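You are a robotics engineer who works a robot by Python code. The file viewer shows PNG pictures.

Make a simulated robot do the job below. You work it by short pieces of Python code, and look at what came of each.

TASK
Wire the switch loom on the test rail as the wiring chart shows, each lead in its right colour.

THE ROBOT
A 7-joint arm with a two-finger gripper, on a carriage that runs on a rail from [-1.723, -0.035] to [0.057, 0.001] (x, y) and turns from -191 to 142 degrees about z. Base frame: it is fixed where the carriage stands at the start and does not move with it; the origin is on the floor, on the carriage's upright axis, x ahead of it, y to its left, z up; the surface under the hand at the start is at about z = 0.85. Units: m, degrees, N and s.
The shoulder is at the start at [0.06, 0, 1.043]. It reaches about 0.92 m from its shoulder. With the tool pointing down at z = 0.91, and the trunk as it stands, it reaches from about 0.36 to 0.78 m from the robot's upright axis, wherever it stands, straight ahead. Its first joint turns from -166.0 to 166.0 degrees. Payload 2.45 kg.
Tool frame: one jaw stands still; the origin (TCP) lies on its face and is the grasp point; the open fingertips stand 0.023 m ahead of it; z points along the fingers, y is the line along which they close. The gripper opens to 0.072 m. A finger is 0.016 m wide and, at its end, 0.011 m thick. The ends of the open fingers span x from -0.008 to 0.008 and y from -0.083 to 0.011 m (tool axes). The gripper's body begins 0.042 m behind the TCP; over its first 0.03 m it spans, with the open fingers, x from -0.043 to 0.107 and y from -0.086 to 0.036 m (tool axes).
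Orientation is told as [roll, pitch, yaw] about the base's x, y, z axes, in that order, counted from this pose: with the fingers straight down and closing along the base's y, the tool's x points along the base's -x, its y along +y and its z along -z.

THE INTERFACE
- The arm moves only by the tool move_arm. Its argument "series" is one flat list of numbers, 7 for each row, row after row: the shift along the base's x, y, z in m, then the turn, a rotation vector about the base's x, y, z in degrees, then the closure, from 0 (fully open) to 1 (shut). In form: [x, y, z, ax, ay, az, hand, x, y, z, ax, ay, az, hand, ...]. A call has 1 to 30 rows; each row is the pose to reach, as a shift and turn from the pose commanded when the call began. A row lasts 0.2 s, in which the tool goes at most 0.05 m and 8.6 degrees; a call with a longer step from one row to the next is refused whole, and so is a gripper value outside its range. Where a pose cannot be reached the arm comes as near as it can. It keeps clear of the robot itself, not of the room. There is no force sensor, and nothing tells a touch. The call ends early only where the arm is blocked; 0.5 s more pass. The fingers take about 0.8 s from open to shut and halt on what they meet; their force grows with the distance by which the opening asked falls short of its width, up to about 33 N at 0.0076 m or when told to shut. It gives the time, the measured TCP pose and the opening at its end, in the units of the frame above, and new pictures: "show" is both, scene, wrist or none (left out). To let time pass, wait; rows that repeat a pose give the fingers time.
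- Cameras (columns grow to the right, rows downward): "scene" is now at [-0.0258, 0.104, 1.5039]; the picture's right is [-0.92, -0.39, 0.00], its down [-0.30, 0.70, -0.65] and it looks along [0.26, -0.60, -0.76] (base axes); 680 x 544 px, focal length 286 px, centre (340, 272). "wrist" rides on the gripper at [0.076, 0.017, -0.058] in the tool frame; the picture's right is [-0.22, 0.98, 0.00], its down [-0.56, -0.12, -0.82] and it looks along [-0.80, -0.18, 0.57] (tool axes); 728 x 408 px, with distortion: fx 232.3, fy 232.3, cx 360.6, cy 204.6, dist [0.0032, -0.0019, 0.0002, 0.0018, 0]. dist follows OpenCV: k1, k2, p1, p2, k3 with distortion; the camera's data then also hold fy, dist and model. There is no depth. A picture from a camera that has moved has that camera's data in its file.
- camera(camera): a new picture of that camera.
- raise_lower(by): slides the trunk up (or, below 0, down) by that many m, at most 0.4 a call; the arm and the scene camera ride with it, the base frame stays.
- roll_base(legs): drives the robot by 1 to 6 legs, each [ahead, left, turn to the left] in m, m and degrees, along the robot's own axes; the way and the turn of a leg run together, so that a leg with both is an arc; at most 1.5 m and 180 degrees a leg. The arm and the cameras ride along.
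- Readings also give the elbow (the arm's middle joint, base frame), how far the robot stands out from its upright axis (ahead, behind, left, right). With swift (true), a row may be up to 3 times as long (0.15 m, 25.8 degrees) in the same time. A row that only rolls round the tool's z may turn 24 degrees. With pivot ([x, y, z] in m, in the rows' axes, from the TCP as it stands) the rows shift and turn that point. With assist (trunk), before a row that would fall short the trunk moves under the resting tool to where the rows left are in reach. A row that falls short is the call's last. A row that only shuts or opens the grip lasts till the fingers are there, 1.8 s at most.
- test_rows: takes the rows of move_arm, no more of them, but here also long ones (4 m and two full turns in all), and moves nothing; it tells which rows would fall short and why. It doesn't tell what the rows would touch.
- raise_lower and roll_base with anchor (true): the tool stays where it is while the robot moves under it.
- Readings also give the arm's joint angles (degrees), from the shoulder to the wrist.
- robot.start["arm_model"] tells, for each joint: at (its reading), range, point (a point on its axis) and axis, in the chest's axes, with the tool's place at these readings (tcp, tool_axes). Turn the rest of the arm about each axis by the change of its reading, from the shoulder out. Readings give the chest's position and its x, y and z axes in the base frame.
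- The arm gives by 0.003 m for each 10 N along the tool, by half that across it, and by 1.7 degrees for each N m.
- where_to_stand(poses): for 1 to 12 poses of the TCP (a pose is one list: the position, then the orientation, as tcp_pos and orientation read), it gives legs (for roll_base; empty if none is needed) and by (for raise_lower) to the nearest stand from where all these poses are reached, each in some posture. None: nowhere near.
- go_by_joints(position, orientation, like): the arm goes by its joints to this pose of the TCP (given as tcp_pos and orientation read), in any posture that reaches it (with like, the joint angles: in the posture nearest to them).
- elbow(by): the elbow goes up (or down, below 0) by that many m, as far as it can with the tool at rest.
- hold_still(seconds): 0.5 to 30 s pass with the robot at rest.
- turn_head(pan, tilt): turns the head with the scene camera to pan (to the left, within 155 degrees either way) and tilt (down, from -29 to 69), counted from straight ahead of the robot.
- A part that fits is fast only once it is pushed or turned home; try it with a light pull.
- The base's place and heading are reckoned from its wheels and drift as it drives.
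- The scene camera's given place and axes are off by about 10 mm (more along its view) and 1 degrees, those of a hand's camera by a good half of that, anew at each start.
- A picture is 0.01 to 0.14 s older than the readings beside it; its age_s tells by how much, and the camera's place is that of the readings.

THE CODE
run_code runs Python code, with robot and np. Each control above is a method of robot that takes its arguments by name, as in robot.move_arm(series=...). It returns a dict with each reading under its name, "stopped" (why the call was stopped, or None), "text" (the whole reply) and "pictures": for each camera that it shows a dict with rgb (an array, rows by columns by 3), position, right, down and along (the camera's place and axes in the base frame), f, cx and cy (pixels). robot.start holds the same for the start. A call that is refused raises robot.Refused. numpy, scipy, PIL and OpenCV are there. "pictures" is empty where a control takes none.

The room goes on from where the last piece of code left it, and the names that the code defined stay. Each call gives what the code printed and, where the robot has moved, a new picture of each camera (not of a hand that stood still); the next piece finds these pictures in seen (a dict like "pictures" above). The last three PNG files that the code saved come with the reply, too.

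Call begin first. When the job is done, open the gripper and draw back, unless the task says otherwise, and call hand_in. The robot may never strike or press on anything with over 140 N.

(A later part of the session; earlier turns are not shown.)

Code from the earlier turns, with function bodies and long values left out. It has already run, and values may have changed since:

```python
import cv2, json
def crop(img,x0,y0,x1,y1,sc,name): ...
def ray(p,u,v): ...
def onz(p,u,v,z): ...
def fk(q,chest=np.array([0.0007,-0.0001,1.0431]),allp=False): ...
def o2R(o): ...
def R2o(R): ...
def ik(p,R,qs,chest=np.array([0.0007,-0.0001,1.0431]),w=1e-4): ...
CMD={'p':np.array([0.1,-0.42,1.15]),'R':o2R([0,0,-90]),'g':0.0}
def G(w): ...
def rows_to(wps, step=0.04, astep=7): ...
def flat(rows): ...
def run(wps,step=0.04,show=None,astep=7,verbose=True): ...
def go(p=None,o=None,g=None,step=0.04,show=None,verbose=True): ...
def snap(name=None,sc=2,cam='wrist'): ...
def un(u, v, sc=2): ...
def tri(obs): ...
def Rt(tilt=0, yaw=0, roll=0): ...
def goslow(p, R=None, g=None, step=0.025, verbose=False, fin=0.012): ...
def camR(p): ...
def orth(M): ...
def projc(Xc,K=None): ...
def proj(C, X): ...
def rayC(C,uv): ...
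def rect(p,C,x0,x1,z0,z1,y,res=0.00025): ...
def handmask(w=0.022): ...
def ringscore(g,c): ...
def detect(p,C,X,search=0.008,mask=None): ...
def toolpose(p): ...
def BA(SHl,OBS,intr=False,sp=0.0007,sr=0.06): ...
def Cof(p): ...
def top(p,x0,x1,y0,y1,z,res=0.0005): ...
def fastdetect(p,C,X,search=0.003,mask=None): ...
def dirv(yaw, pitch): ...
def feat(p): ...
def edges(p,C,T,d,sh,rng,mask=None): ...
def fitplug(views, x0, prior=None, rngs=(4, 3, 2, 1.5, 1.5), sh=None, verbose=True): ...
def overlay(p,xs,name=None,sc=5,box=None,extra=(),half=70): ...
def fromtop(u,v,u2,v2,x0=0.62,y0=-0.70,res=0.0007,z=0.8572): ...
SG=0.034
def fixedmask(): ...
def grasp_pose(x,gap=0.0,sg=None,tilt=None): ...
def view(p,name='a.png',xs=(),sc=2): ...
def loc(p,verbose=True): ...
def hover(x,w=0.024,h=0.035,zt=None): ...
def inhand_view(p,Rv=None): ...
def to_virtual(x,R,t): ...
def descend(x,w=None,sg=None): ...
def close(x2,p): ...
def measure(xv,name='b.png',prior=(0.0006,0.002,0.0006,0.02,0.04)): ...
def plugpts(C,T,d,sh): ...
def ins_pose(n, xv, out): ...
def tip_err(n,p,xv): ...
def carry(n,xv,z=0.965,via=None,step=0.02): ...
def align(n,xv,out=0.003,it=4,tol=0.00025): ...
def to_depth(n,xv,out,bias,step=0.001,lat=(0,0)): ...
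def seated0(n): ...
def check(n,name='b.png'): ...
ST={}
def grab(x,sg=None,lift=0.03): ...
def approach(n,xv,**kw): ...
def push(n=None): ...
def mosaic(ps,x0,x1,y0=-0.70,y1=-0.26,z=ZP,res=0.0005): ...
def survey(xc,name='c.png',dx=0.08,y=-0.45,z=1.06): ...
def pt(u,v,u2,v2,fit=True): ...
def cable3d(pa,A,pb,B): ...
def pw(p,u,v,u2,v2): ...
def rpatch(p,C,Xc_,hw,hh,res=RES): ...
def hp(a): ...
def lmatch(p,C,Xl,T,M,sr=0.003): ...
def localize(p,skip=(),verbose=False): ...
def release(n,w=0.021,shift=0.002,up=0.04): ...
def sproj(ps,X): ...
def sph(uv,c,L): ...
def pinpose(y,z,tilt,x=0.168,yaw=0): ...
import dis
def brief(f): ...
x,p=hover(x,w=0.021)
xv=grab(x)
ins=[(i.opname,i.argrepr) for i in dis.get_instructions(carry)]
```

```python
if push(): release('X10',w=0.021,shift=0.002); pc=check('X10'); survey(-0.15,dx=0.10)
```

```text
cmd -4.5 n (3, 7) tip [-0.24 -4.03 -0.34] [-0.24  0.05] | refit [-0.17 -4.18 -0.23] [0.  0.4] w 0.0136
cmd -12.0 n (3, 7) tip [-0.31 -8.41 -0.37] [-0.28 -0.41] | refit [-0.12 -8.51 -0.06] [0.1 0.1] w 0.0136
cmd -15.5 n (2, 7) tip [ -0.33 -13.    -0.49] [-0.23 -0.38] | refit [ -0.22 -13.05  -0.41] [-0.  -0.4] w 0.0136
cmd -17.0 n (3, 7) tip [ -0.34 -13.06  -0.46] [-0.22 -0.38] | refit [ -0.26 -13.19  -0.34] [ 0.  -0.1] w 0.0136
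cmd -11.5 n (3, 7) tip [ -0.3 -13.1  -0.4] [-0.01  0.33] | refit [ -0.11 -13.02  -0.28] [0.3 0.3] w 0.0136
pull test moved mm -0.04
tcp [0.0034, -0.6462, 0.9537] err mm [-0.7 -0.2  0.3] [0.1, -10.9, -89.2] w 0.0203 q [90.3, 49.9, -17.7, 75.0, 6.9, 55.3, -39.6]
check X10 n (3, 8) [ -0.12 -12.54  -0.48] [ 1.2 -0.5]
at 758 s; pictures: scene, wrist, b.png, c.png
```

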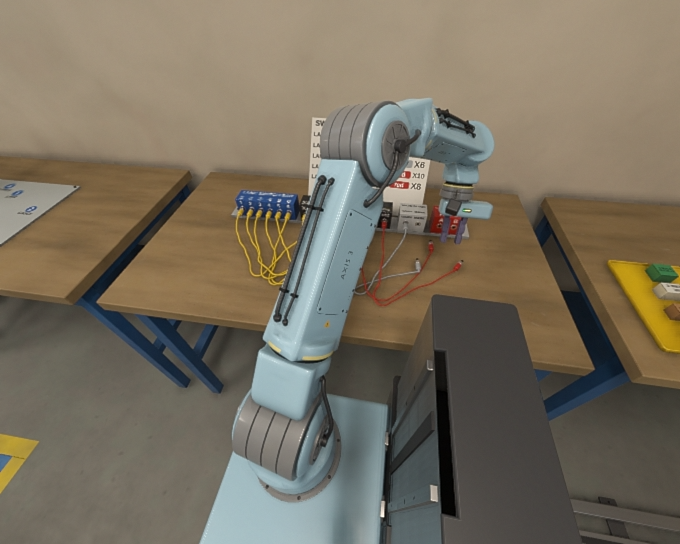

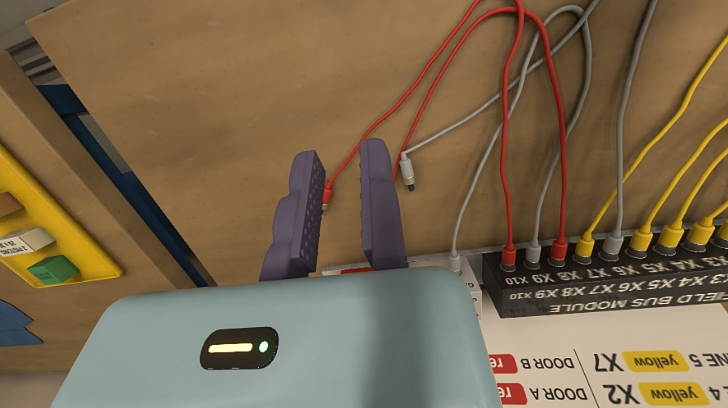

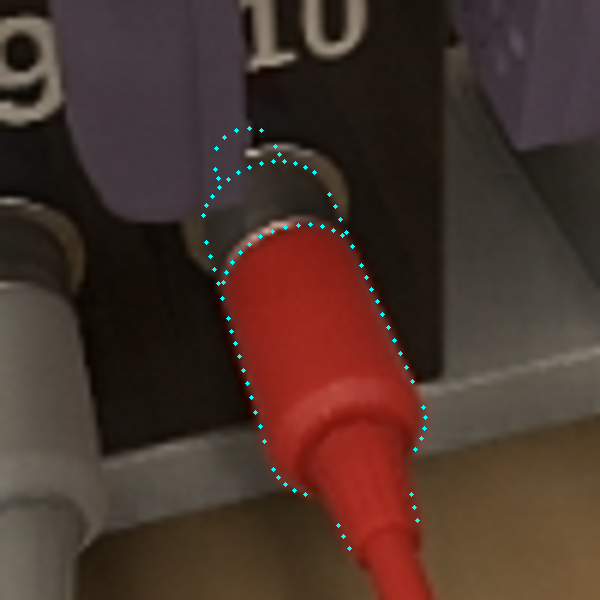

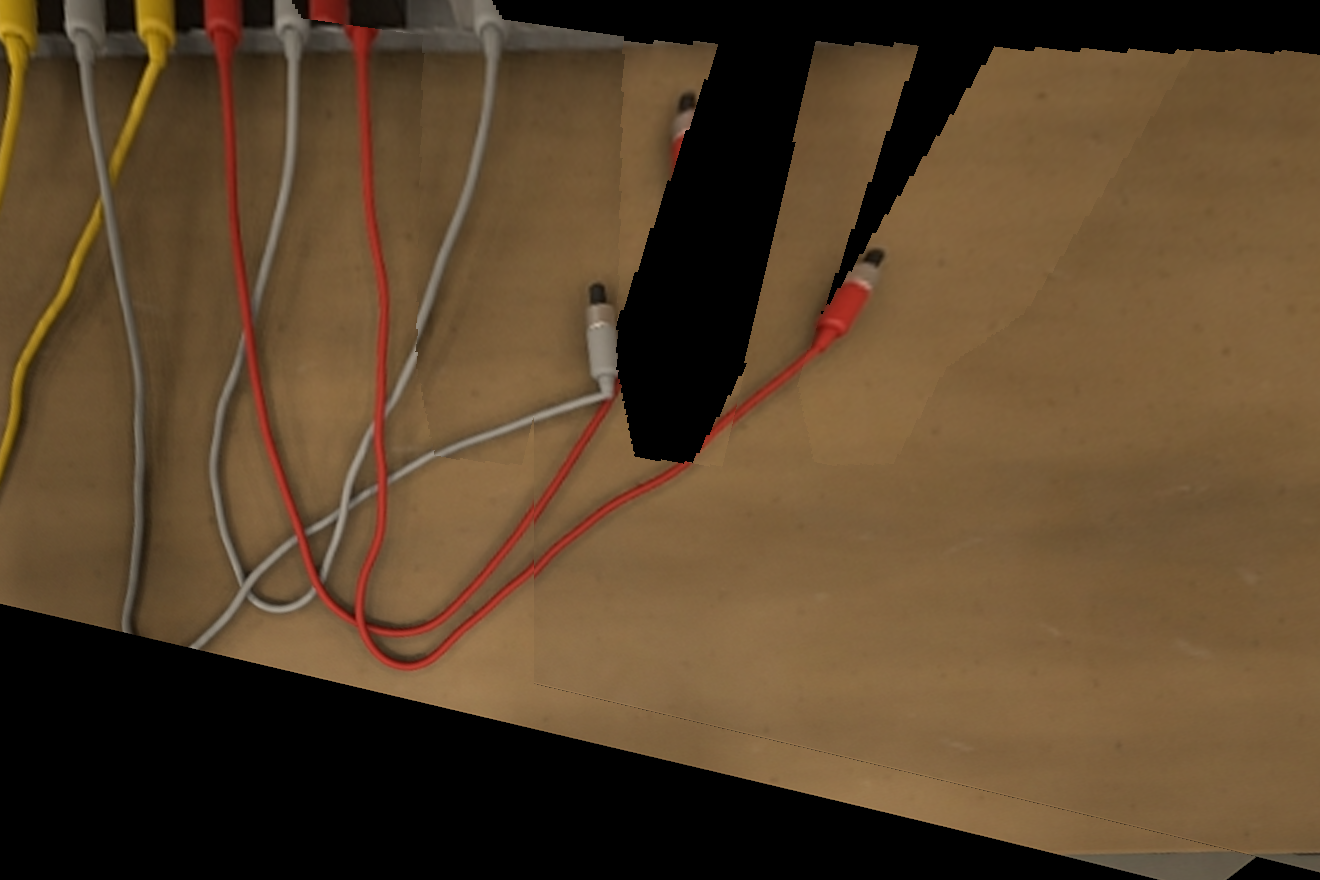

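```python
x=pt(688,92,672,200)
x,p=hover(x,w=0.021)
```

```text
plug tip [-0.1633 -0.6513  0.8565] yaw,pitch [2.5 0. ] n 49 med px 0.11
loc (2, 3) res 0.05 tool-cmd mm [-2.49 -0.55  0.17]
plug tip [-0.1627 -0.6514  0.8563] yaw,pitch [1.7 0.8] n 67 med px 0.1
at 762 s; pictures: scene, wrist, a.png, b.png
```

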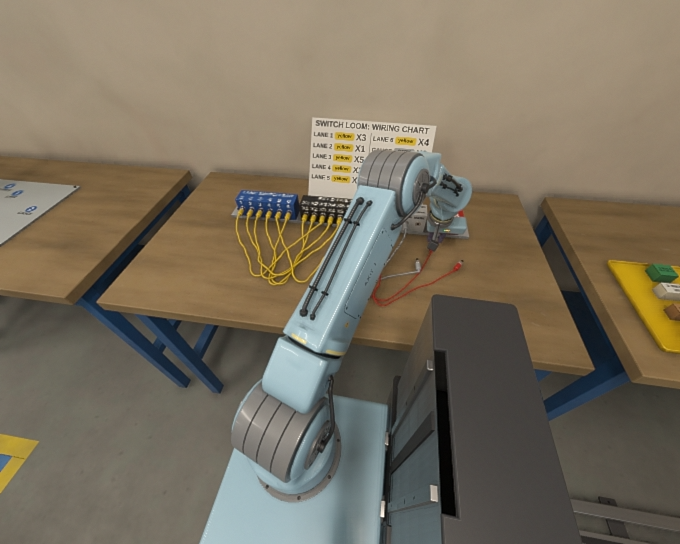

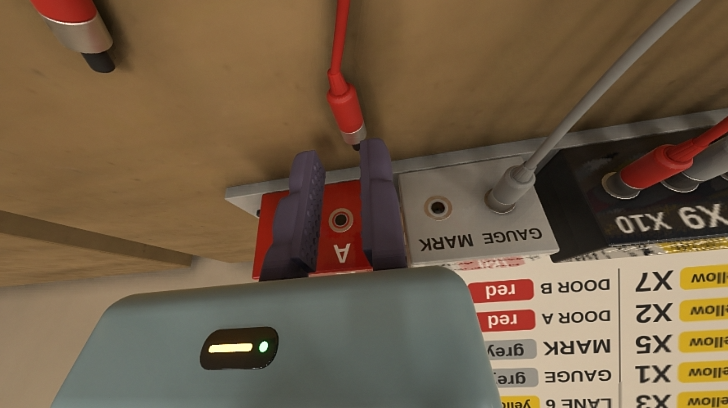

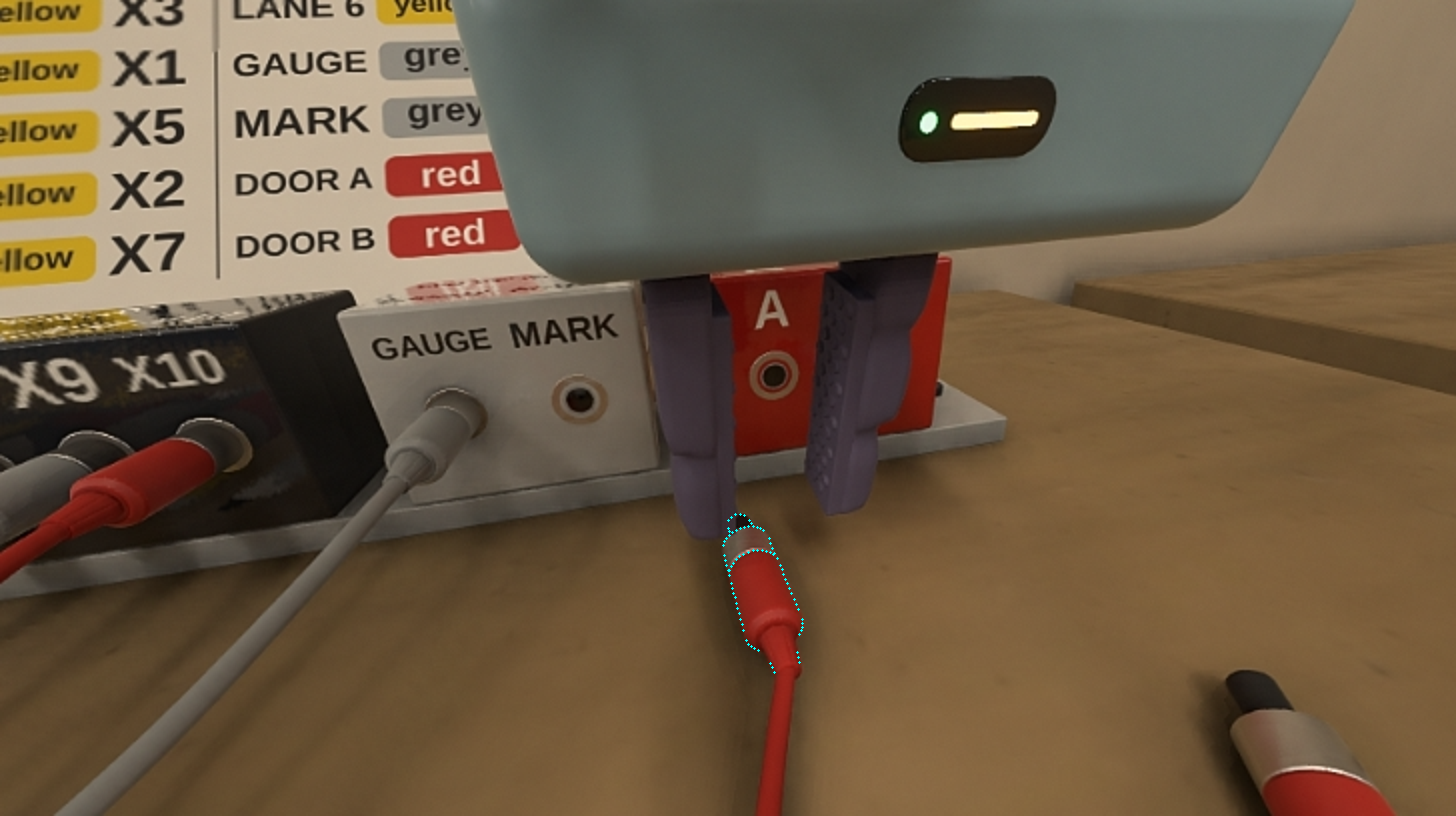

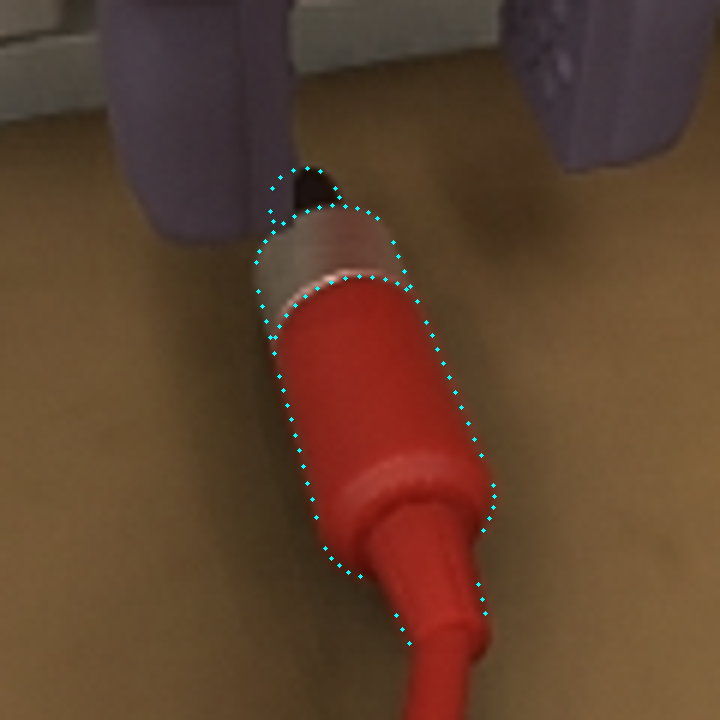

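```python
xv=grab(x,lift=0.008)
if xv is not None:
    c=CMD['p'].copy()
    run([(c+[-0.055,0.0,0.002],CMD['R'],1.0,0.008)])
    approach('DB',xv,z=0.915,step=0.012)
```

```text
tcp [-0.1536, -0.6132, 0.8738] err mm [ 0.2  0.1 -0. ] [-0.2, -12.3, -88.4] w 0.0203 q [107.7, 57.6, -13.1, 73.2, 12.4, 47.8, -55.4]
loc (0, 1) res 0.01 tool-cmd mm [-0.23 -0.77  1.2 ]
plug tip [-0.1628 -0.6517  0.8565] yaw,pitch [1.7 0.3] n 51 med px 0.1
in tool [ -9.7  -37.29 -18.66]
tcp [-0.1564, -0.6125, 0.8747] err mm [-0.7  0.8  0.9] [0.0, -12.1, -88.5] w 0.0134 q [107.9, 57.7, -13.0, 72.9, 12.2, 48.3, -55.6]
plug tip [-0.0065 -0.0378 -0.0185] yaw,pitch [0.1 0.7] n 37 med px 0.09
tcp [-0.2119, -0.6128, 0.8819] err mm [-1.2  0.5 -1.9] [0.0, -12.1, -88.5] w 0.0134 q [113.1, 60.6, -13.1, 64.5, 9.3, 55.2, -59.8]
tcp [-0.2232, -0.6402, 0.9138] err mm [0.3 0.4 0.2] [-0.2, -11.4, -89.1] w 0.0134 q [113.0, 64.1, -15.2, 50.8, 4.1, 67.7, -59.0]
plug tip [-0.0068 -0.0381 -0.0186] yaw,pitch [-0.1  0.8] n 37 med px 0.1
cmd 4.0 n (2, 2) tip [-1.12  4.15 -0.84] [-0.28  0.1 ] | refit [-1.18  3.87 -0.85] [-0.3  0.3] w 0.0134
cmd 2.5 n (2, 2) tip [0.38 2.14 0.18] [-0.25  0.13] | refit [0.31 1.89 0.01] [-0.3  0.1] w 0.0134
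bias [-0.04 -0.15  0.05]
at 773 s; pictures: scene, wrist, b.png, a.png
```

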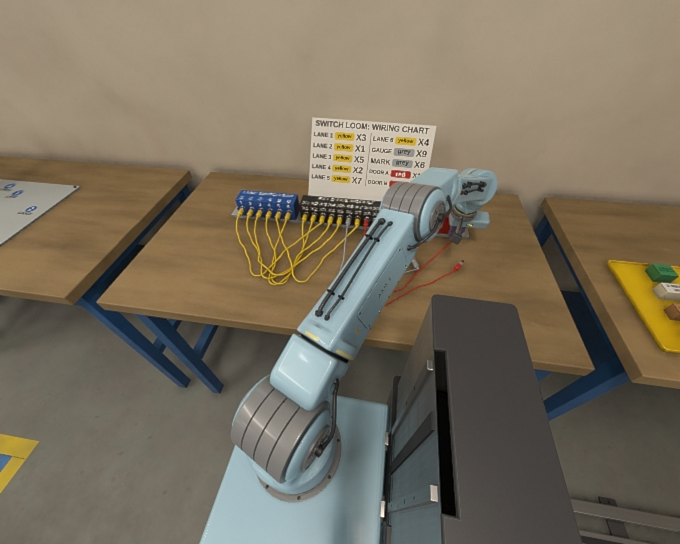

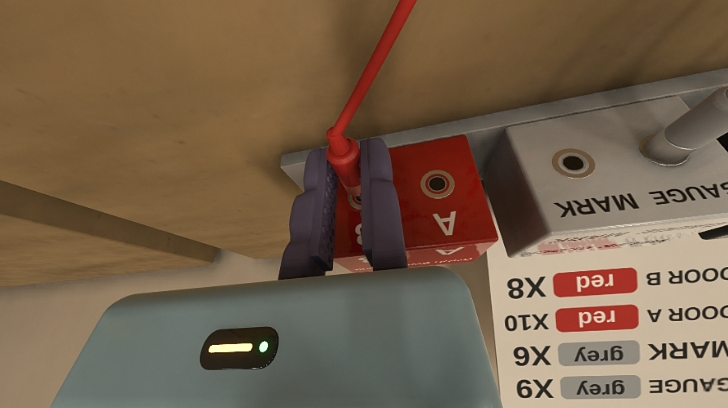

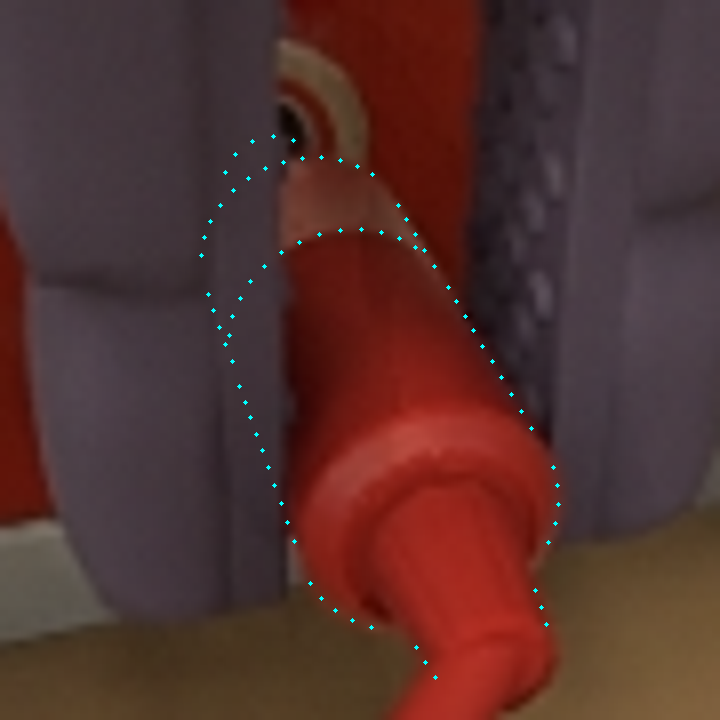

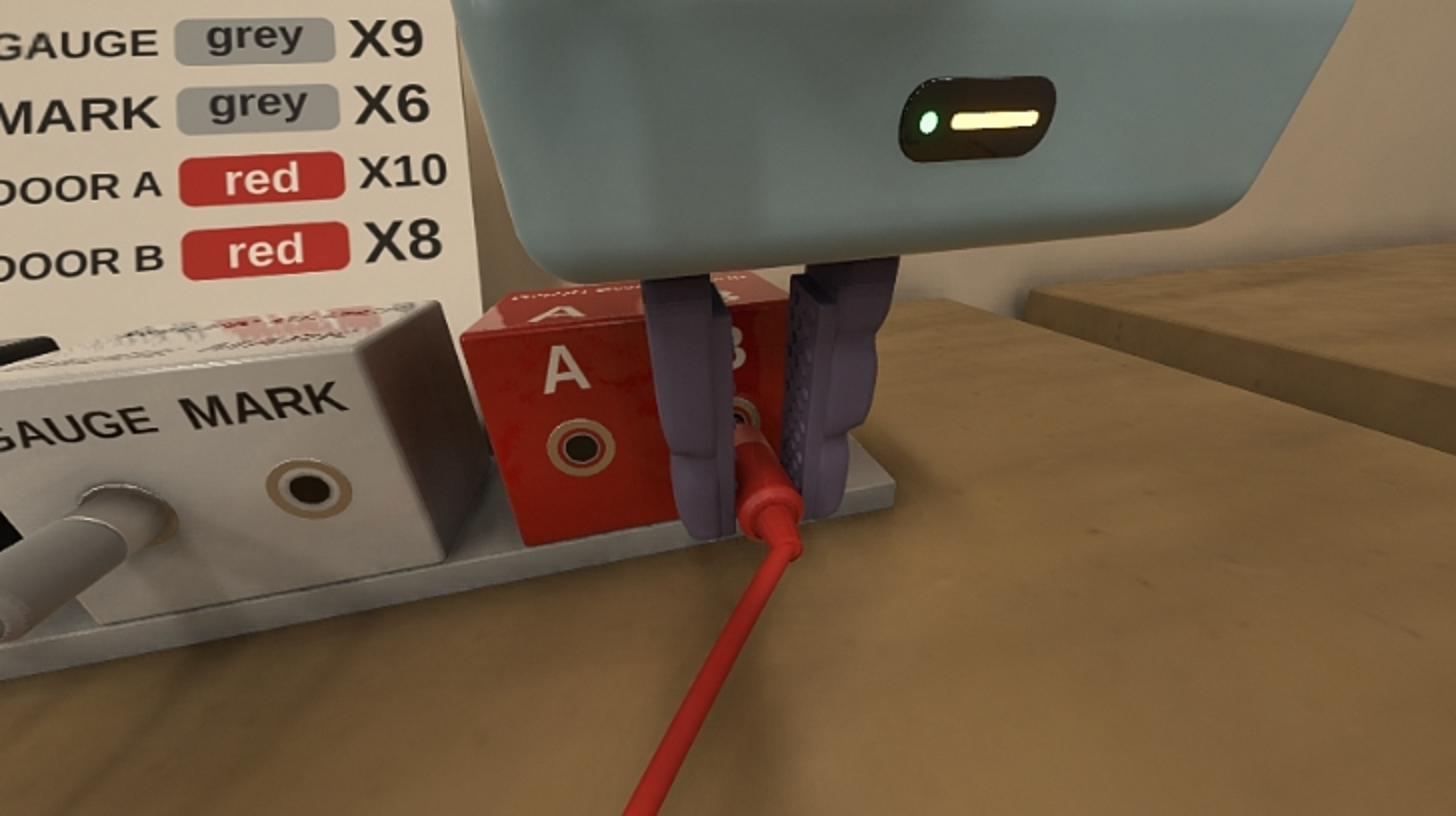

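```python
if push(): release('DB',w=0.021,shift=0.002); pc=check('DB'); survey(-0.12,dx=0.14)
```

```text
cmd -4.5 n (2, 2) tip [-0.42 -3.71  0.09] [-0.27 -0.09] | refit [-0.34 -4.14 -0.08] [0. 0.] w 0.0134
cmd -12.0 n (2, 2) tip [-0.5  -8.36  0.14] [-0.07 -0.32] | refit [-0.35 -8.59 -0.28] [ 0.2 -0.8] w 0.0134
cmd -15.5 n (2, 2) tip [ -0.52 -12.23  -0.  ] [-0.05 -0.16] | refit [ -0.39 -12.09  -0.75] [-0.1 -1.7] w 0.0134
cmd -17.0 n (2, 2) tip [ -0.49 -13.34  -0.13] [ 0.06 -0.23] | refit [ -0.2  -13.34  -0.55] [ 0.3 -1.1] w 0.0134
cmd -18.5 n (2, 2) tip [ -0.52 -13.34  -0.11] [ 0.06 -0.26] | refit [ -0.19 -13.48  -0.43] [ 0.4 -0.8] w 0.0134
cmd -11.7 n (2, 2) tip [ -0.44 -13.4   -0.09] [0.22 0.11] | refit [ -0.24 -13.07  -0.72] [ 0.2 -1.4] w 0.0134
pull test moved mm -0.07
tcp [-0.2211, -0.6496, 0.9543] err mm [0.1 0.3 0.6] [0.1, -11.2, -88.8] w 0.0206 q [112.9, 63.7, -16.1, 44.4, 0.9, 76.2, -59.8]
check DB n (2, 3) [ -0.11 -13.68  -0.99] [1.9 0.3]
at 790 s; pictures: scene, wrist, b.png, c.png
```

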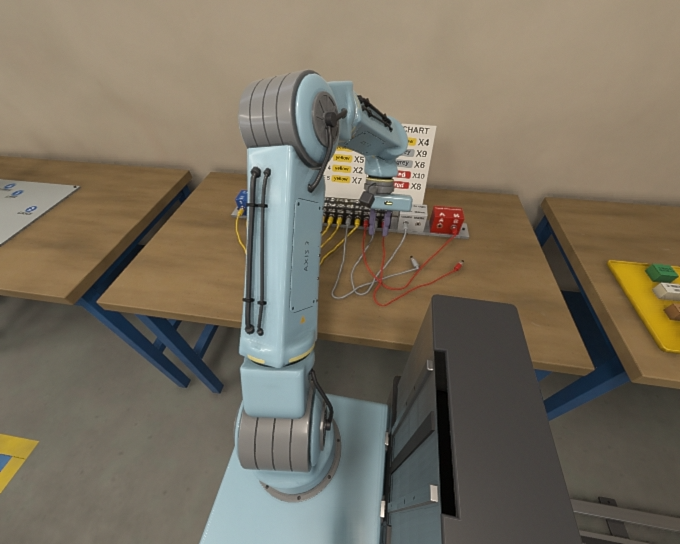

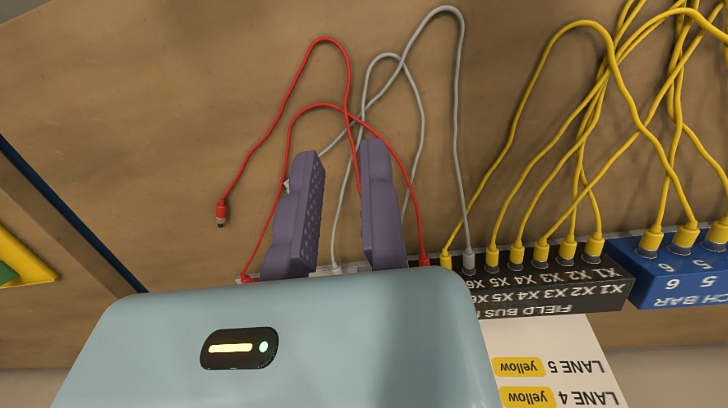

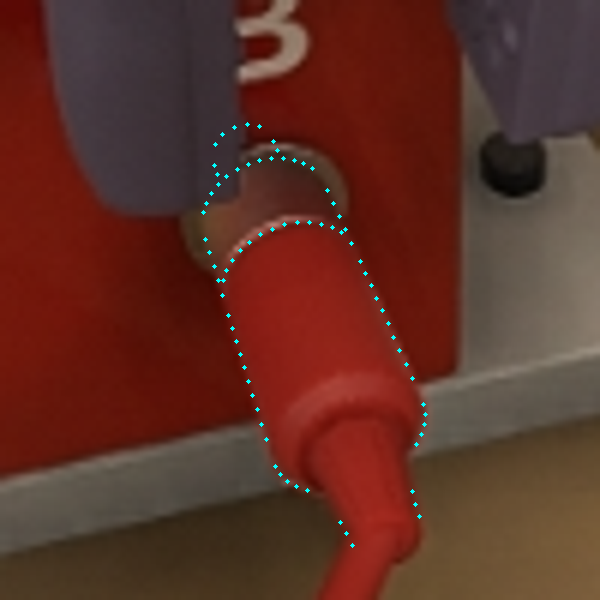

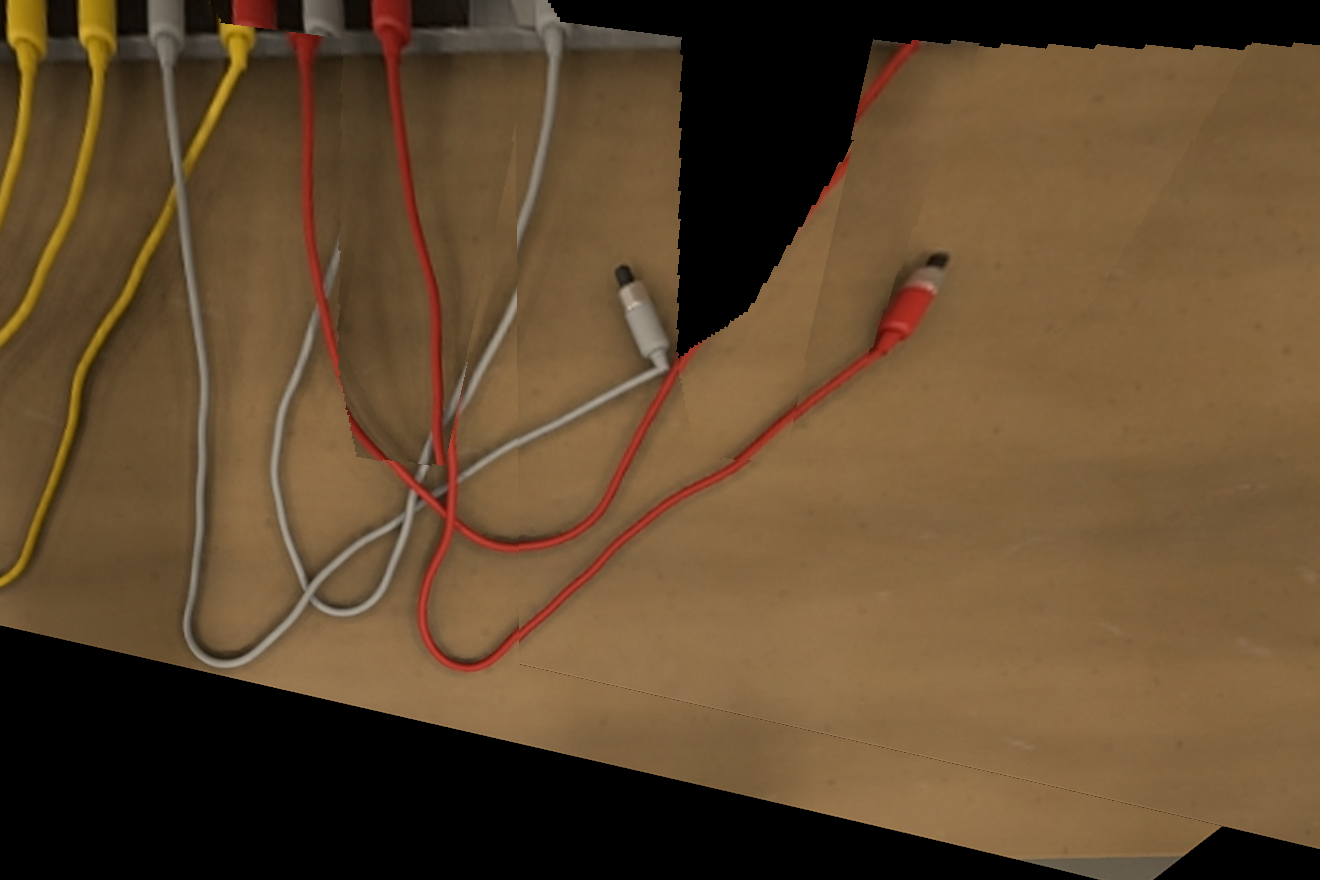

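```python
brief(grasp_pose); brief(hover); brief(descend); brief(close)
x=pt(622,267,660,362)
x,p=hover(x,w=0.019)
```

```text
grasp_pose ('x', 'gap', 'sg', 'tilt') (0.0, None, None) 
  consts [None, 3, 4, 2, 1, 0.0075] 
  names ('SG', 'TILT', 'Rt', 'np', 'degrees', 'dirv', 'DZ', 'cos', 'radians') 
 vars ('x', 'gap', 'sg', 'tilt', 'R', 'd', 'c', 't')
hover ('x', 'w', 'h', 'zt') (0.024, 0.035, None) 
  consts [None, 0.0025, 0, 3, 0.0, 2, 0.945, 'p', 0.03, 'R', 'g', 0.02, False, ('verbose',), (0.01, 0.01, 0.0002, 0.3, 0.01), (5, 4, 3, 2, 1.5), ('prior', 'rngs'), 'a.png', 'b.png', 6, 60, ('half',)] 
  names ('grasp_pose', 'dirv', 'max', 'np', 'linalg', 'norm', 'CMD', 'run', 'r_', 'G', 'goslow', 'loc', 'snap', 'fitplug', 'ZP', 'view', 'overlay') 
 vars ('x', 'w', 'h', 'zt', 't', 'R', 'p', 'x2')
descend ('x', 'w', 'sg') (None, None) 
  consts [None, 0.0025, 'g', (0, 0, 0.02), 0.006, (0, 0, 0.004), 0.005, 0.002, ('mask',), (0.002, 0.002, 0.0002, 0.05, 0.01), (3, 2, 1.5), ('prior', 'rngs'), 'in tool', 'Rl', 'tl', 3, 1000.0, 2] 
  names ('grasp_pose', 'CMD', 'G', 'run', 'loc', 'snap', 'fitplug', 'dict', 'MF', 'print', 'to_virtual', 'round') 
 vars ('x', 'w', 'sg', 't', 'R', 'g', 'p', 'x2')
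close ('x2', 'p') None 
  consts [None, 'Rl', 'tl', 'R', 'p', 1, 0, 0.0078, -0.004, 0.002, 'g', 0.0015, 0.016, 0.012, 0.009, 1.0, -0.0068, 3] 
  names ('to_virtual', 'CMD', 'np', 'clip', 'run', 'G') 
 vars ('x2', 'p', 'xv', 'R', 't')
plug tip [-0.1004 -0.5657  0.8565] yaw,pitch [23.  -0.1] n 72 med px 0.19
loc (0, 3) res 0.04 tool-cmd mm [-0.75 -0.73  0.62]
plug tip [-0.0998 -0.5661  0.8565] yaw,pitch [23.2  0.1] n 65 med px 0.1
at 794 s; pictures: scene, wrist, a.png, b.png
```

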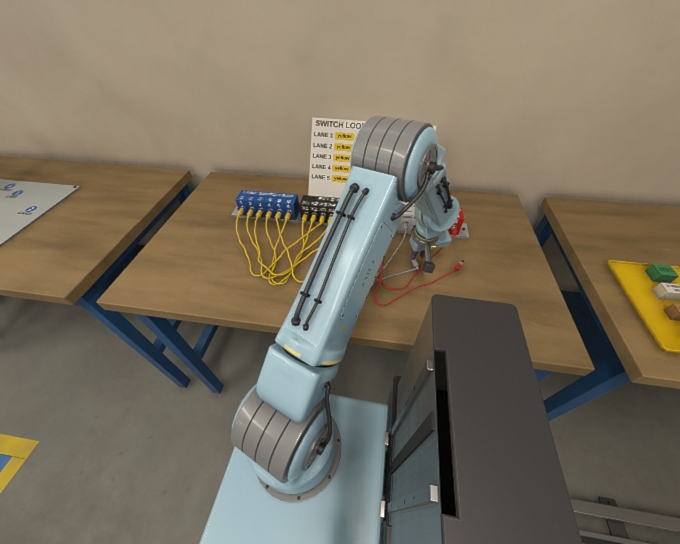

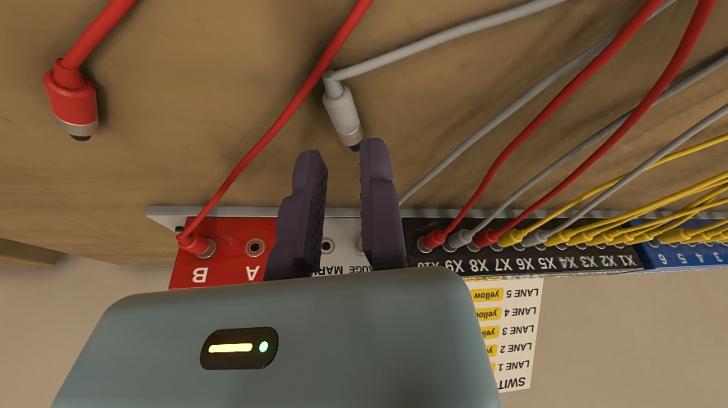

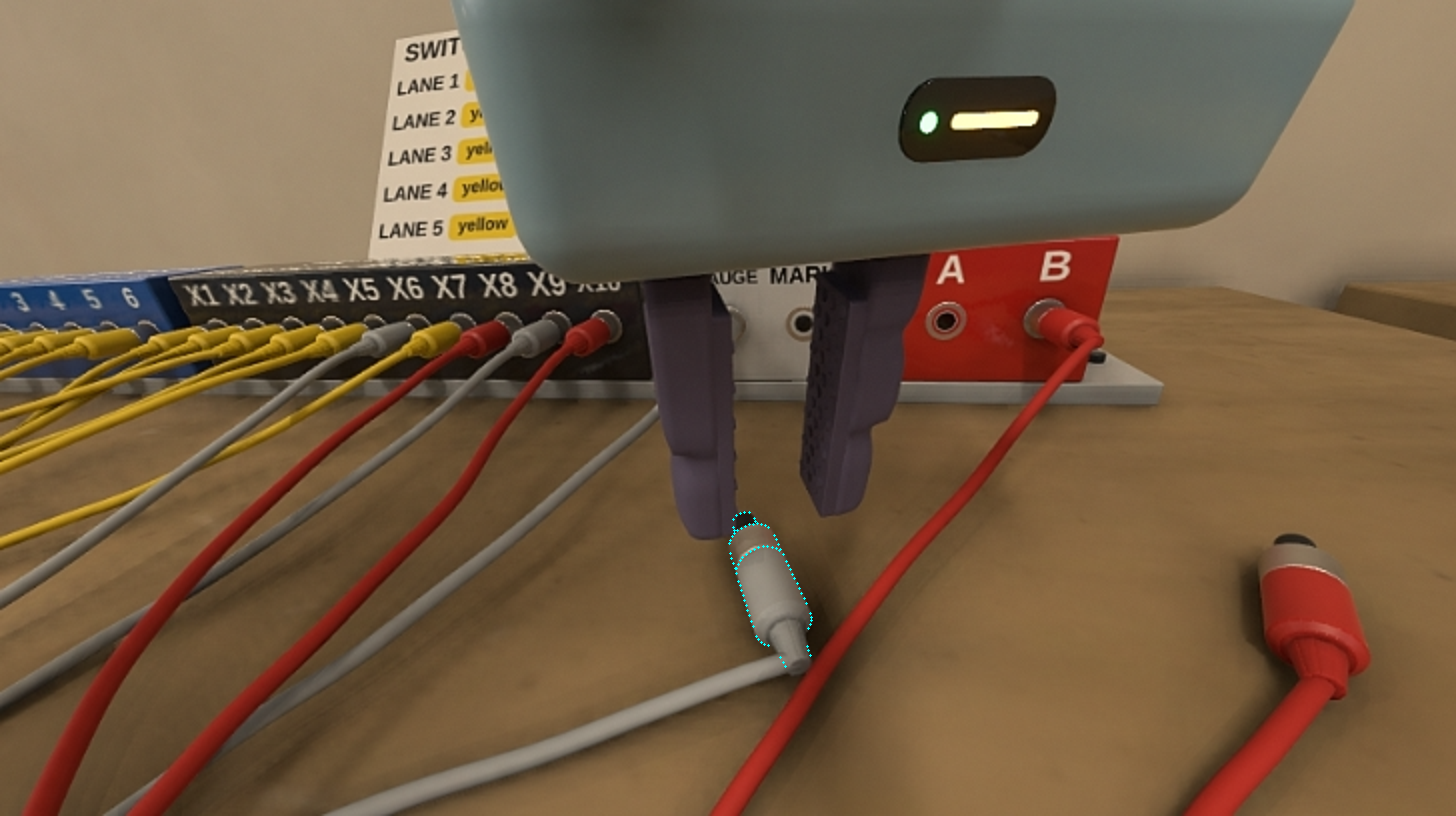

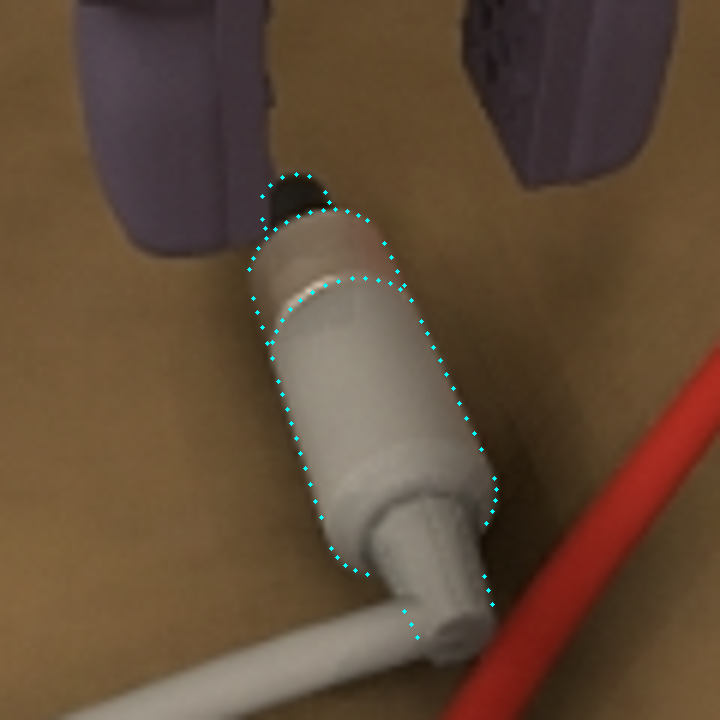

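```python
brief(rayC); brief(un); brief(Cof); print(SG)
def bp(p,u,v,z):
    C=Cof(p)
    uu=727-(u/2-0.25); vv=407-(v/2-0.25)
    K=np.array([[232.3,0,360.6],[0,232.3,204.6],[0,0,1]])
    n=cv2.undistortPoints(np.array([[[uu,vv]]],float),K,np.array([0.0032,-0.0019,0.0002,0.0018,0]))[0,0]
    d=C[0]@np.r_[n,1]; s=(z-C[1][2])/d[2]
    return C[1]+s*d
d=dirv(*x[3:]); lft=np.cross([0,0,1],d)
print('check tip',np.round(bp(p,743,518,0.8565),4))
for nm,pts in dict(red=[(815,680),(850,632),(880,590),(920,542)],grey=[(770,665),(720,682),(640,715)]).items():
    for u,v in pts:
        print(nm,[(np.round(-(bp(p,u,v,z)-x[:3])@d*1000,1).item(),np.round((bp(p,u,v,z)-x[:3])@lft*1000,1).item()) for z in (0.852,0.858,0.865)])
```

```text
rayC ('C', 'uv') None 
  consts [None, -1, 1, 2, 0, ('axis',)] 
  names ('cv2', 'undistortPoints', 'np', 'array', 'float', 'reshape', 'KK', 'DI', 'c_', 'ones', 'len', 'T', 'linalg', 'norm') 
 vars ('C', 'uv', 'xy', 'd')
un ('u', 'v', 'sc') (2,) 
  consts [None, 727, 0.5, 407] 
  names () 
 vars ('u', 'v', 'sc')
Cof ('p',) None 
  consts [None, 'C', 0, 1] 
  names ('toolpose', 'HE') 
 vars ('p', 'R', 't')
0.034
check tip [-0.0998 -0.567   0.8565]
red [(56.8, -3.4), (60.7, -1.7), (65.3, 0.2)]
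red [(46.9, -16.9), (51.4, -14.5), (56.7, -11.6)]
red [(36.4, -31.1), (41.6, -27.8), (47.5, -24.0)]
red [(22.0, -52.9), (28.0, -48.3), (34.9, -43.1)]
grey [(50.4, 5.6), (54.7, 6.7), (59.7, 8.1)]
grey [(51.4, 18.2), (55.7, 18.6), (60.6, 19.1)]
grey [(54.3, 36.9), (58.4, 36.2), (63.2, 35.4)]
at 794 s; pictures: none, as the robot has not moved
```

```python
xv=grab(x,sg=0.033)
if xv is not None: approach('MA',xv,z=0.92,step=0.012)
```

```text
tcp [-0.1042, -0.5288, 0.8749] err mm [ 1.  -0.5  0.5] [-0.1, -12.2, -66.6] w 0.0191 q [111.4, 47.0, -5.1, 97.0, 16.8, 35.2, -78.9]
loc (0, 3) res 0.02 tool-cmd mm [ 0.17 -0.34  0.28]
plug tip [-0.1001 -0.5654  0.8569] yaw,pitch [23.  -0.2] n 47 med px 0.1
in tool [-10.09 -35.66 -17.93]
tcp [-0.1074, -0.5303, 0.8745] err mm [-0.1 -1.1  0.1] [0.0, -12.1, -66.6] w 0.0137 q [111.6, 47.3, -5.2, 96.3, 16.5, 35.8, -79.0]
plug tip [-0.0065 -0.036  -0.0181] yaw,pitch [-0.5 -0.3] n 30 med px 0.15
tcp [-0.1075, -0.6417, 0.9127] err mm [ 1.5 -2.   0.4] [-0.1, -12.4, -88.4] w 0.0137 q [100.6, 56.0, -18.3, 70.3, 12.9, 54.0, -52.8]
plug tip [-0.0065 -0.0363 -0.0182] yaw,pitch [-0.   0.4] n 28 med px 0.1
cmd 4.0 n (1, 4) tip [-1.05  4.66  0.6 ] [-0.2   0.26] | refit [-1.14  4.31  0.52] [-0.1  0.7] w 0.0137
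cmd 2.5 n (1, 5) tip [-0.76  2.27 -0.16] [-0.17  0.31] | refit [-0.92  1.84 -0.39] [-0.2  0.6] w 0.0137
bias [-0.23 -0.78  1.  ]
at 804 s; pictures: scene, wrist, b.png, a.png
```

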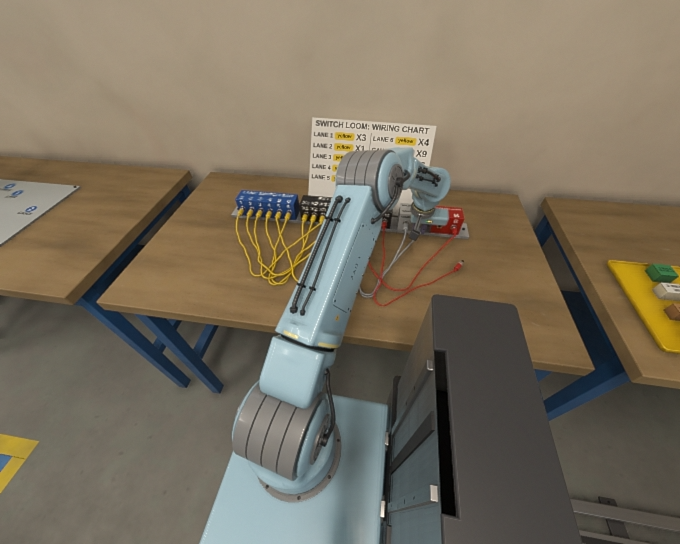

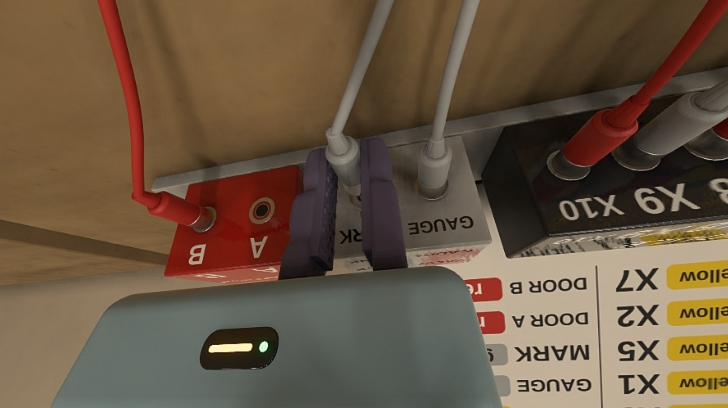

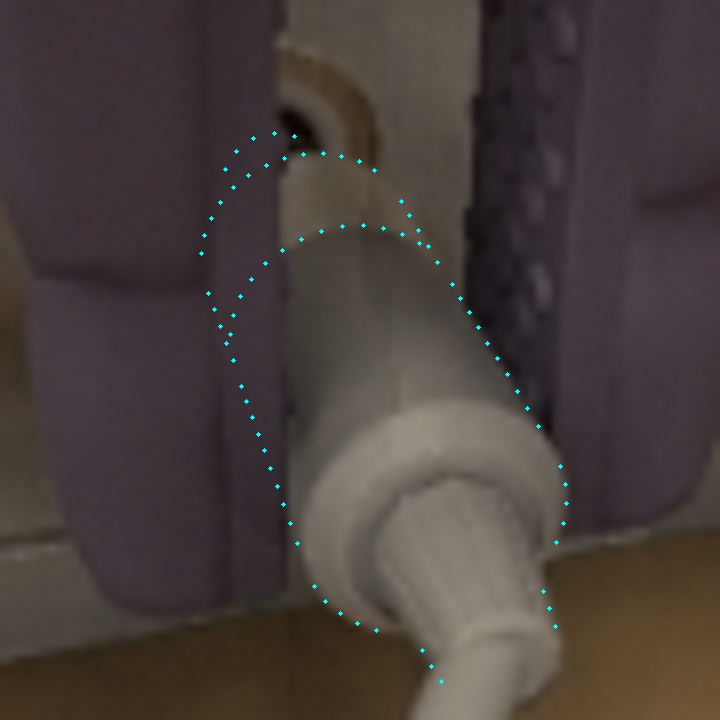

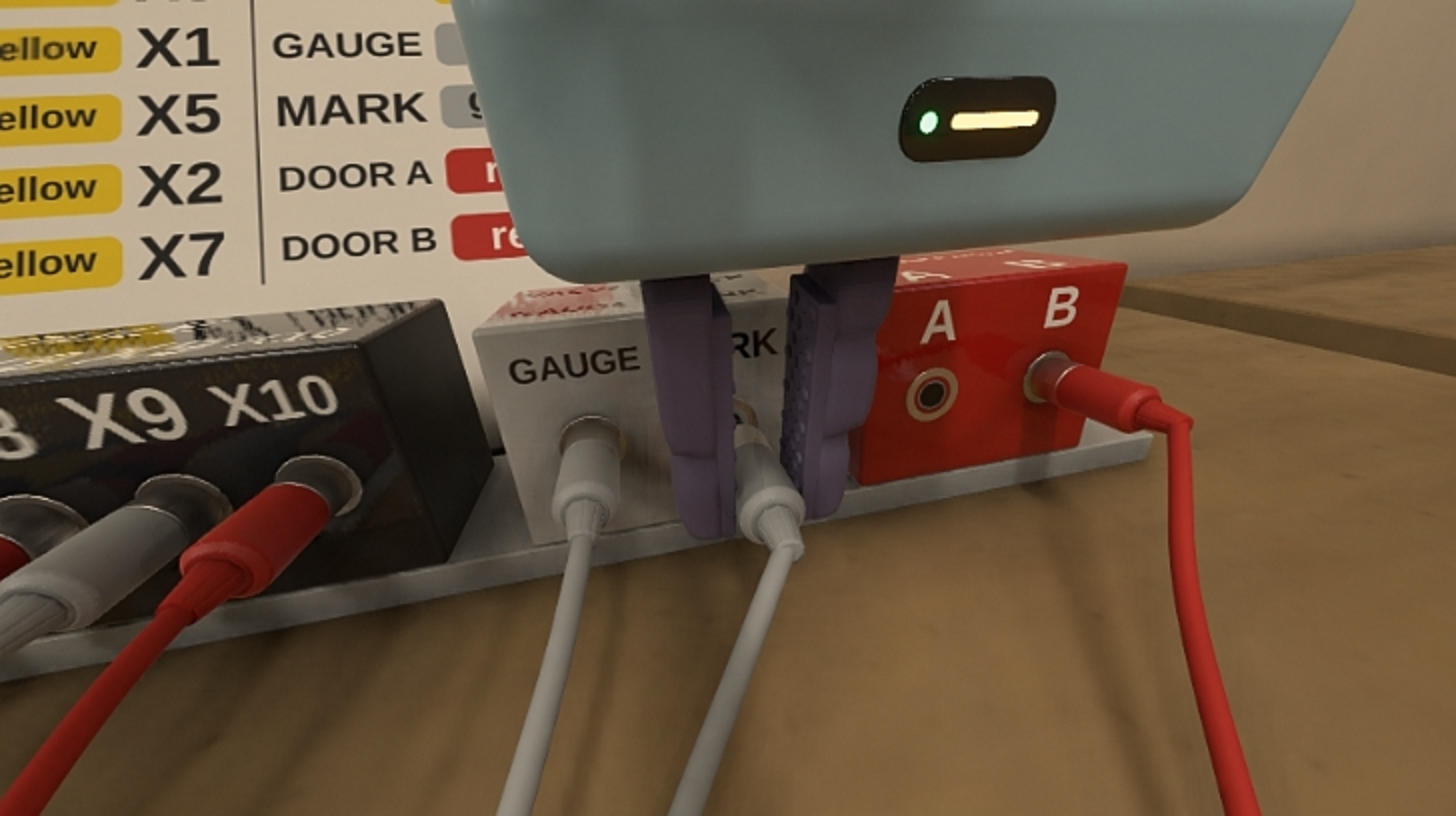

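```python
ST['bias']=ST['bias']+np.array([-0.0003,0,0])
if push(): release('MA',w=0.021,shift=0.002); pc=check('MA'); survey(-0.12,dx=0.14)
```

```text
cmd -4.5 n (1, 4) tip [-0.13 -2.76 -0.02] [-0.24  0.22] | refit [-0.22 -3.26 -0.04] [-0.1  0.9] w 0.0137
cmd -12.0 n (1, 4) tip [-0.14 -7.88 -0.06] [-0.33 -0.02] | refit [-0.37 -8.42 -0.28] [-0.4  0.3] w 0.0137
cmd -15.5 n (1, 4) tip [ -0.17 -11.82  -0.13] [-0.34 -0.05] | refit [ -0.38 -12.44  -0.22] [-0.4  0.6] w 0.0137
cmd -17.0 n (1, 4) tip [ -0.2  -12.64  -0.14] [-0.23 -0.03] | refit [  0.9  -13.59   3.39] [1.8 6.5] w 0.0137
cmd -18.5 n (1, 4) tip [ -0.22 -12.66  -0.16] [-0.27 -0.11] | refit [ -0.44 -13.76  -0.33] [-0.1  0.9] w 0.0137
cmd -11.1 n (1, 4) tip [ -0.16 -12.63  -0.1 ] [-0.04  0.42] | refit [  0.39 -13.59   1.88] [1.2 4.6] w 0.0137
pull test moved mm 0.04
tcp [-0.1071, -0.6475, 0.9512] err mm [-1.   0.4 -0.6] [0.0, -11.7, -89.1] w 0.0205 q [99.8, 54.4, -19.8, 66.4, 9.3, 61.1, -52.0]
check MA n (1, 5) [ -0.04 -14.68   0.31] [1.3 2.3]
at 821 s; pictures: scene, wrist, b.png, c.png
```

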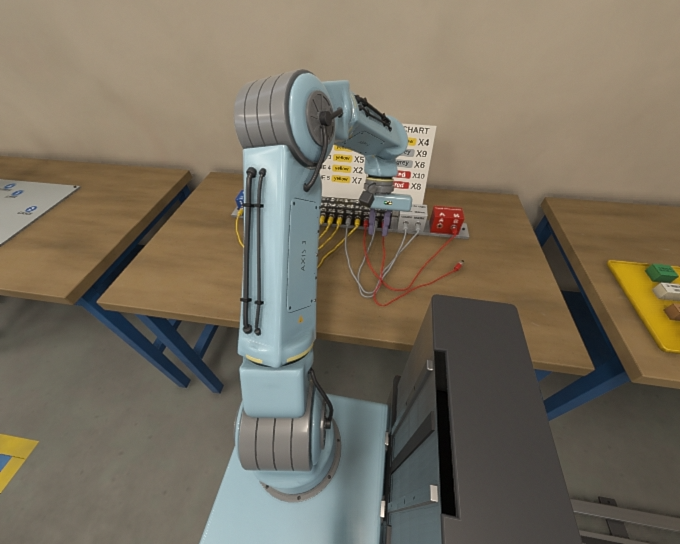

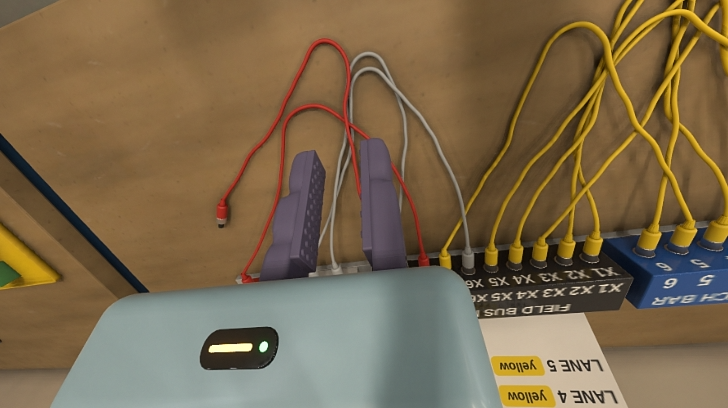

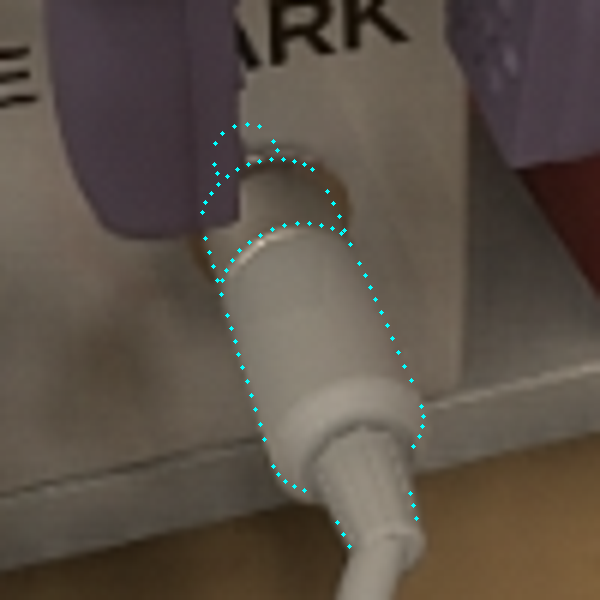

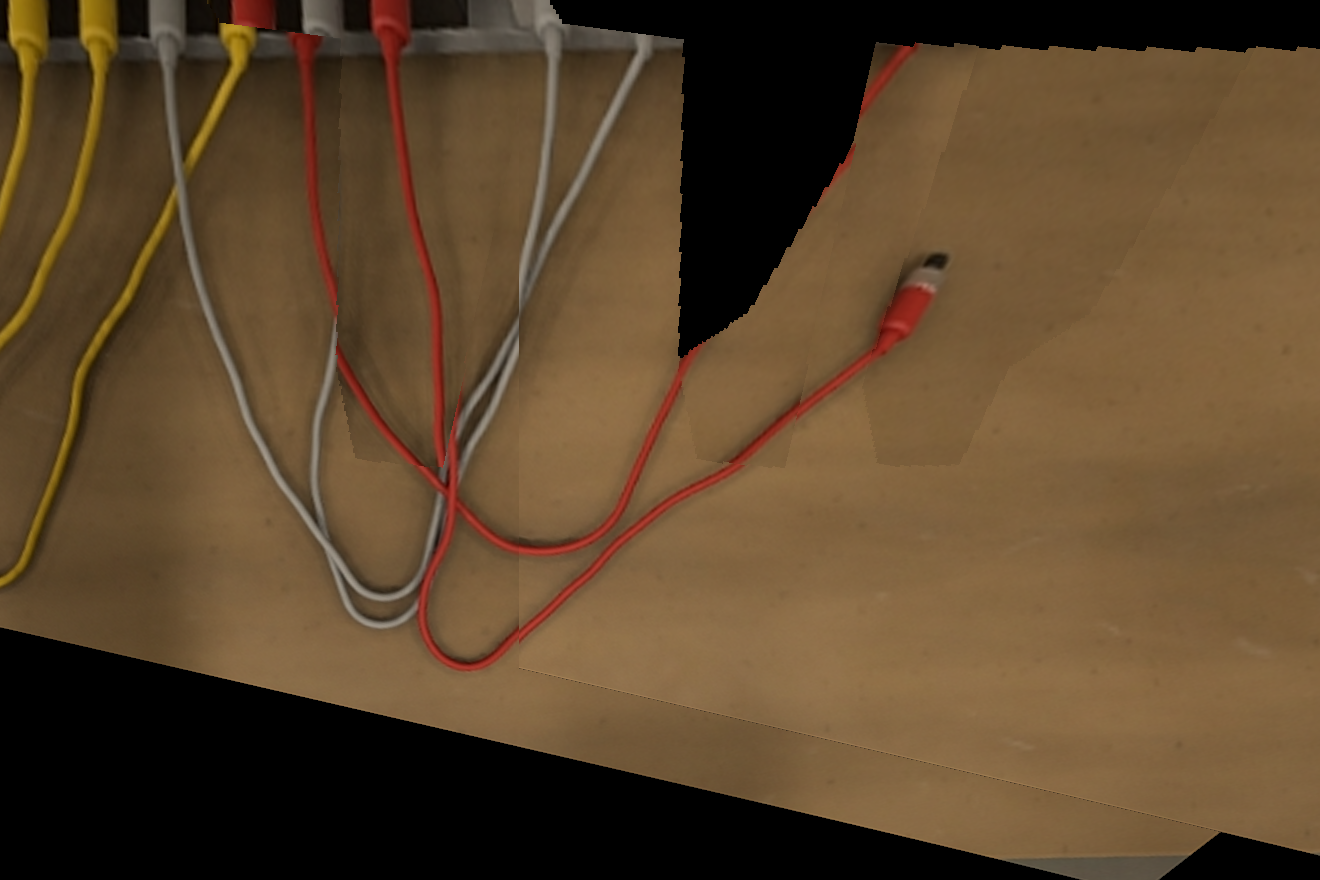

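```python
x=pt(940,255,884,348)
x,p=hover(x,w=0.021)
```

```text
plug tip [-0.2592 -0.571   0.8565] yaw,pitch [-32.7  -0.3] n 100 med px 0.2
loc (1, 2) res 0.07 tool-cmd mm [-1.42 -0.38  0.65]
plug tip [-0.2592 -0.5728  0.8565] yaw,pitch [-32.    0.8] n 64 med px 0.1
at 826 s; pictures: scene, wrist, a.png, b.png
```

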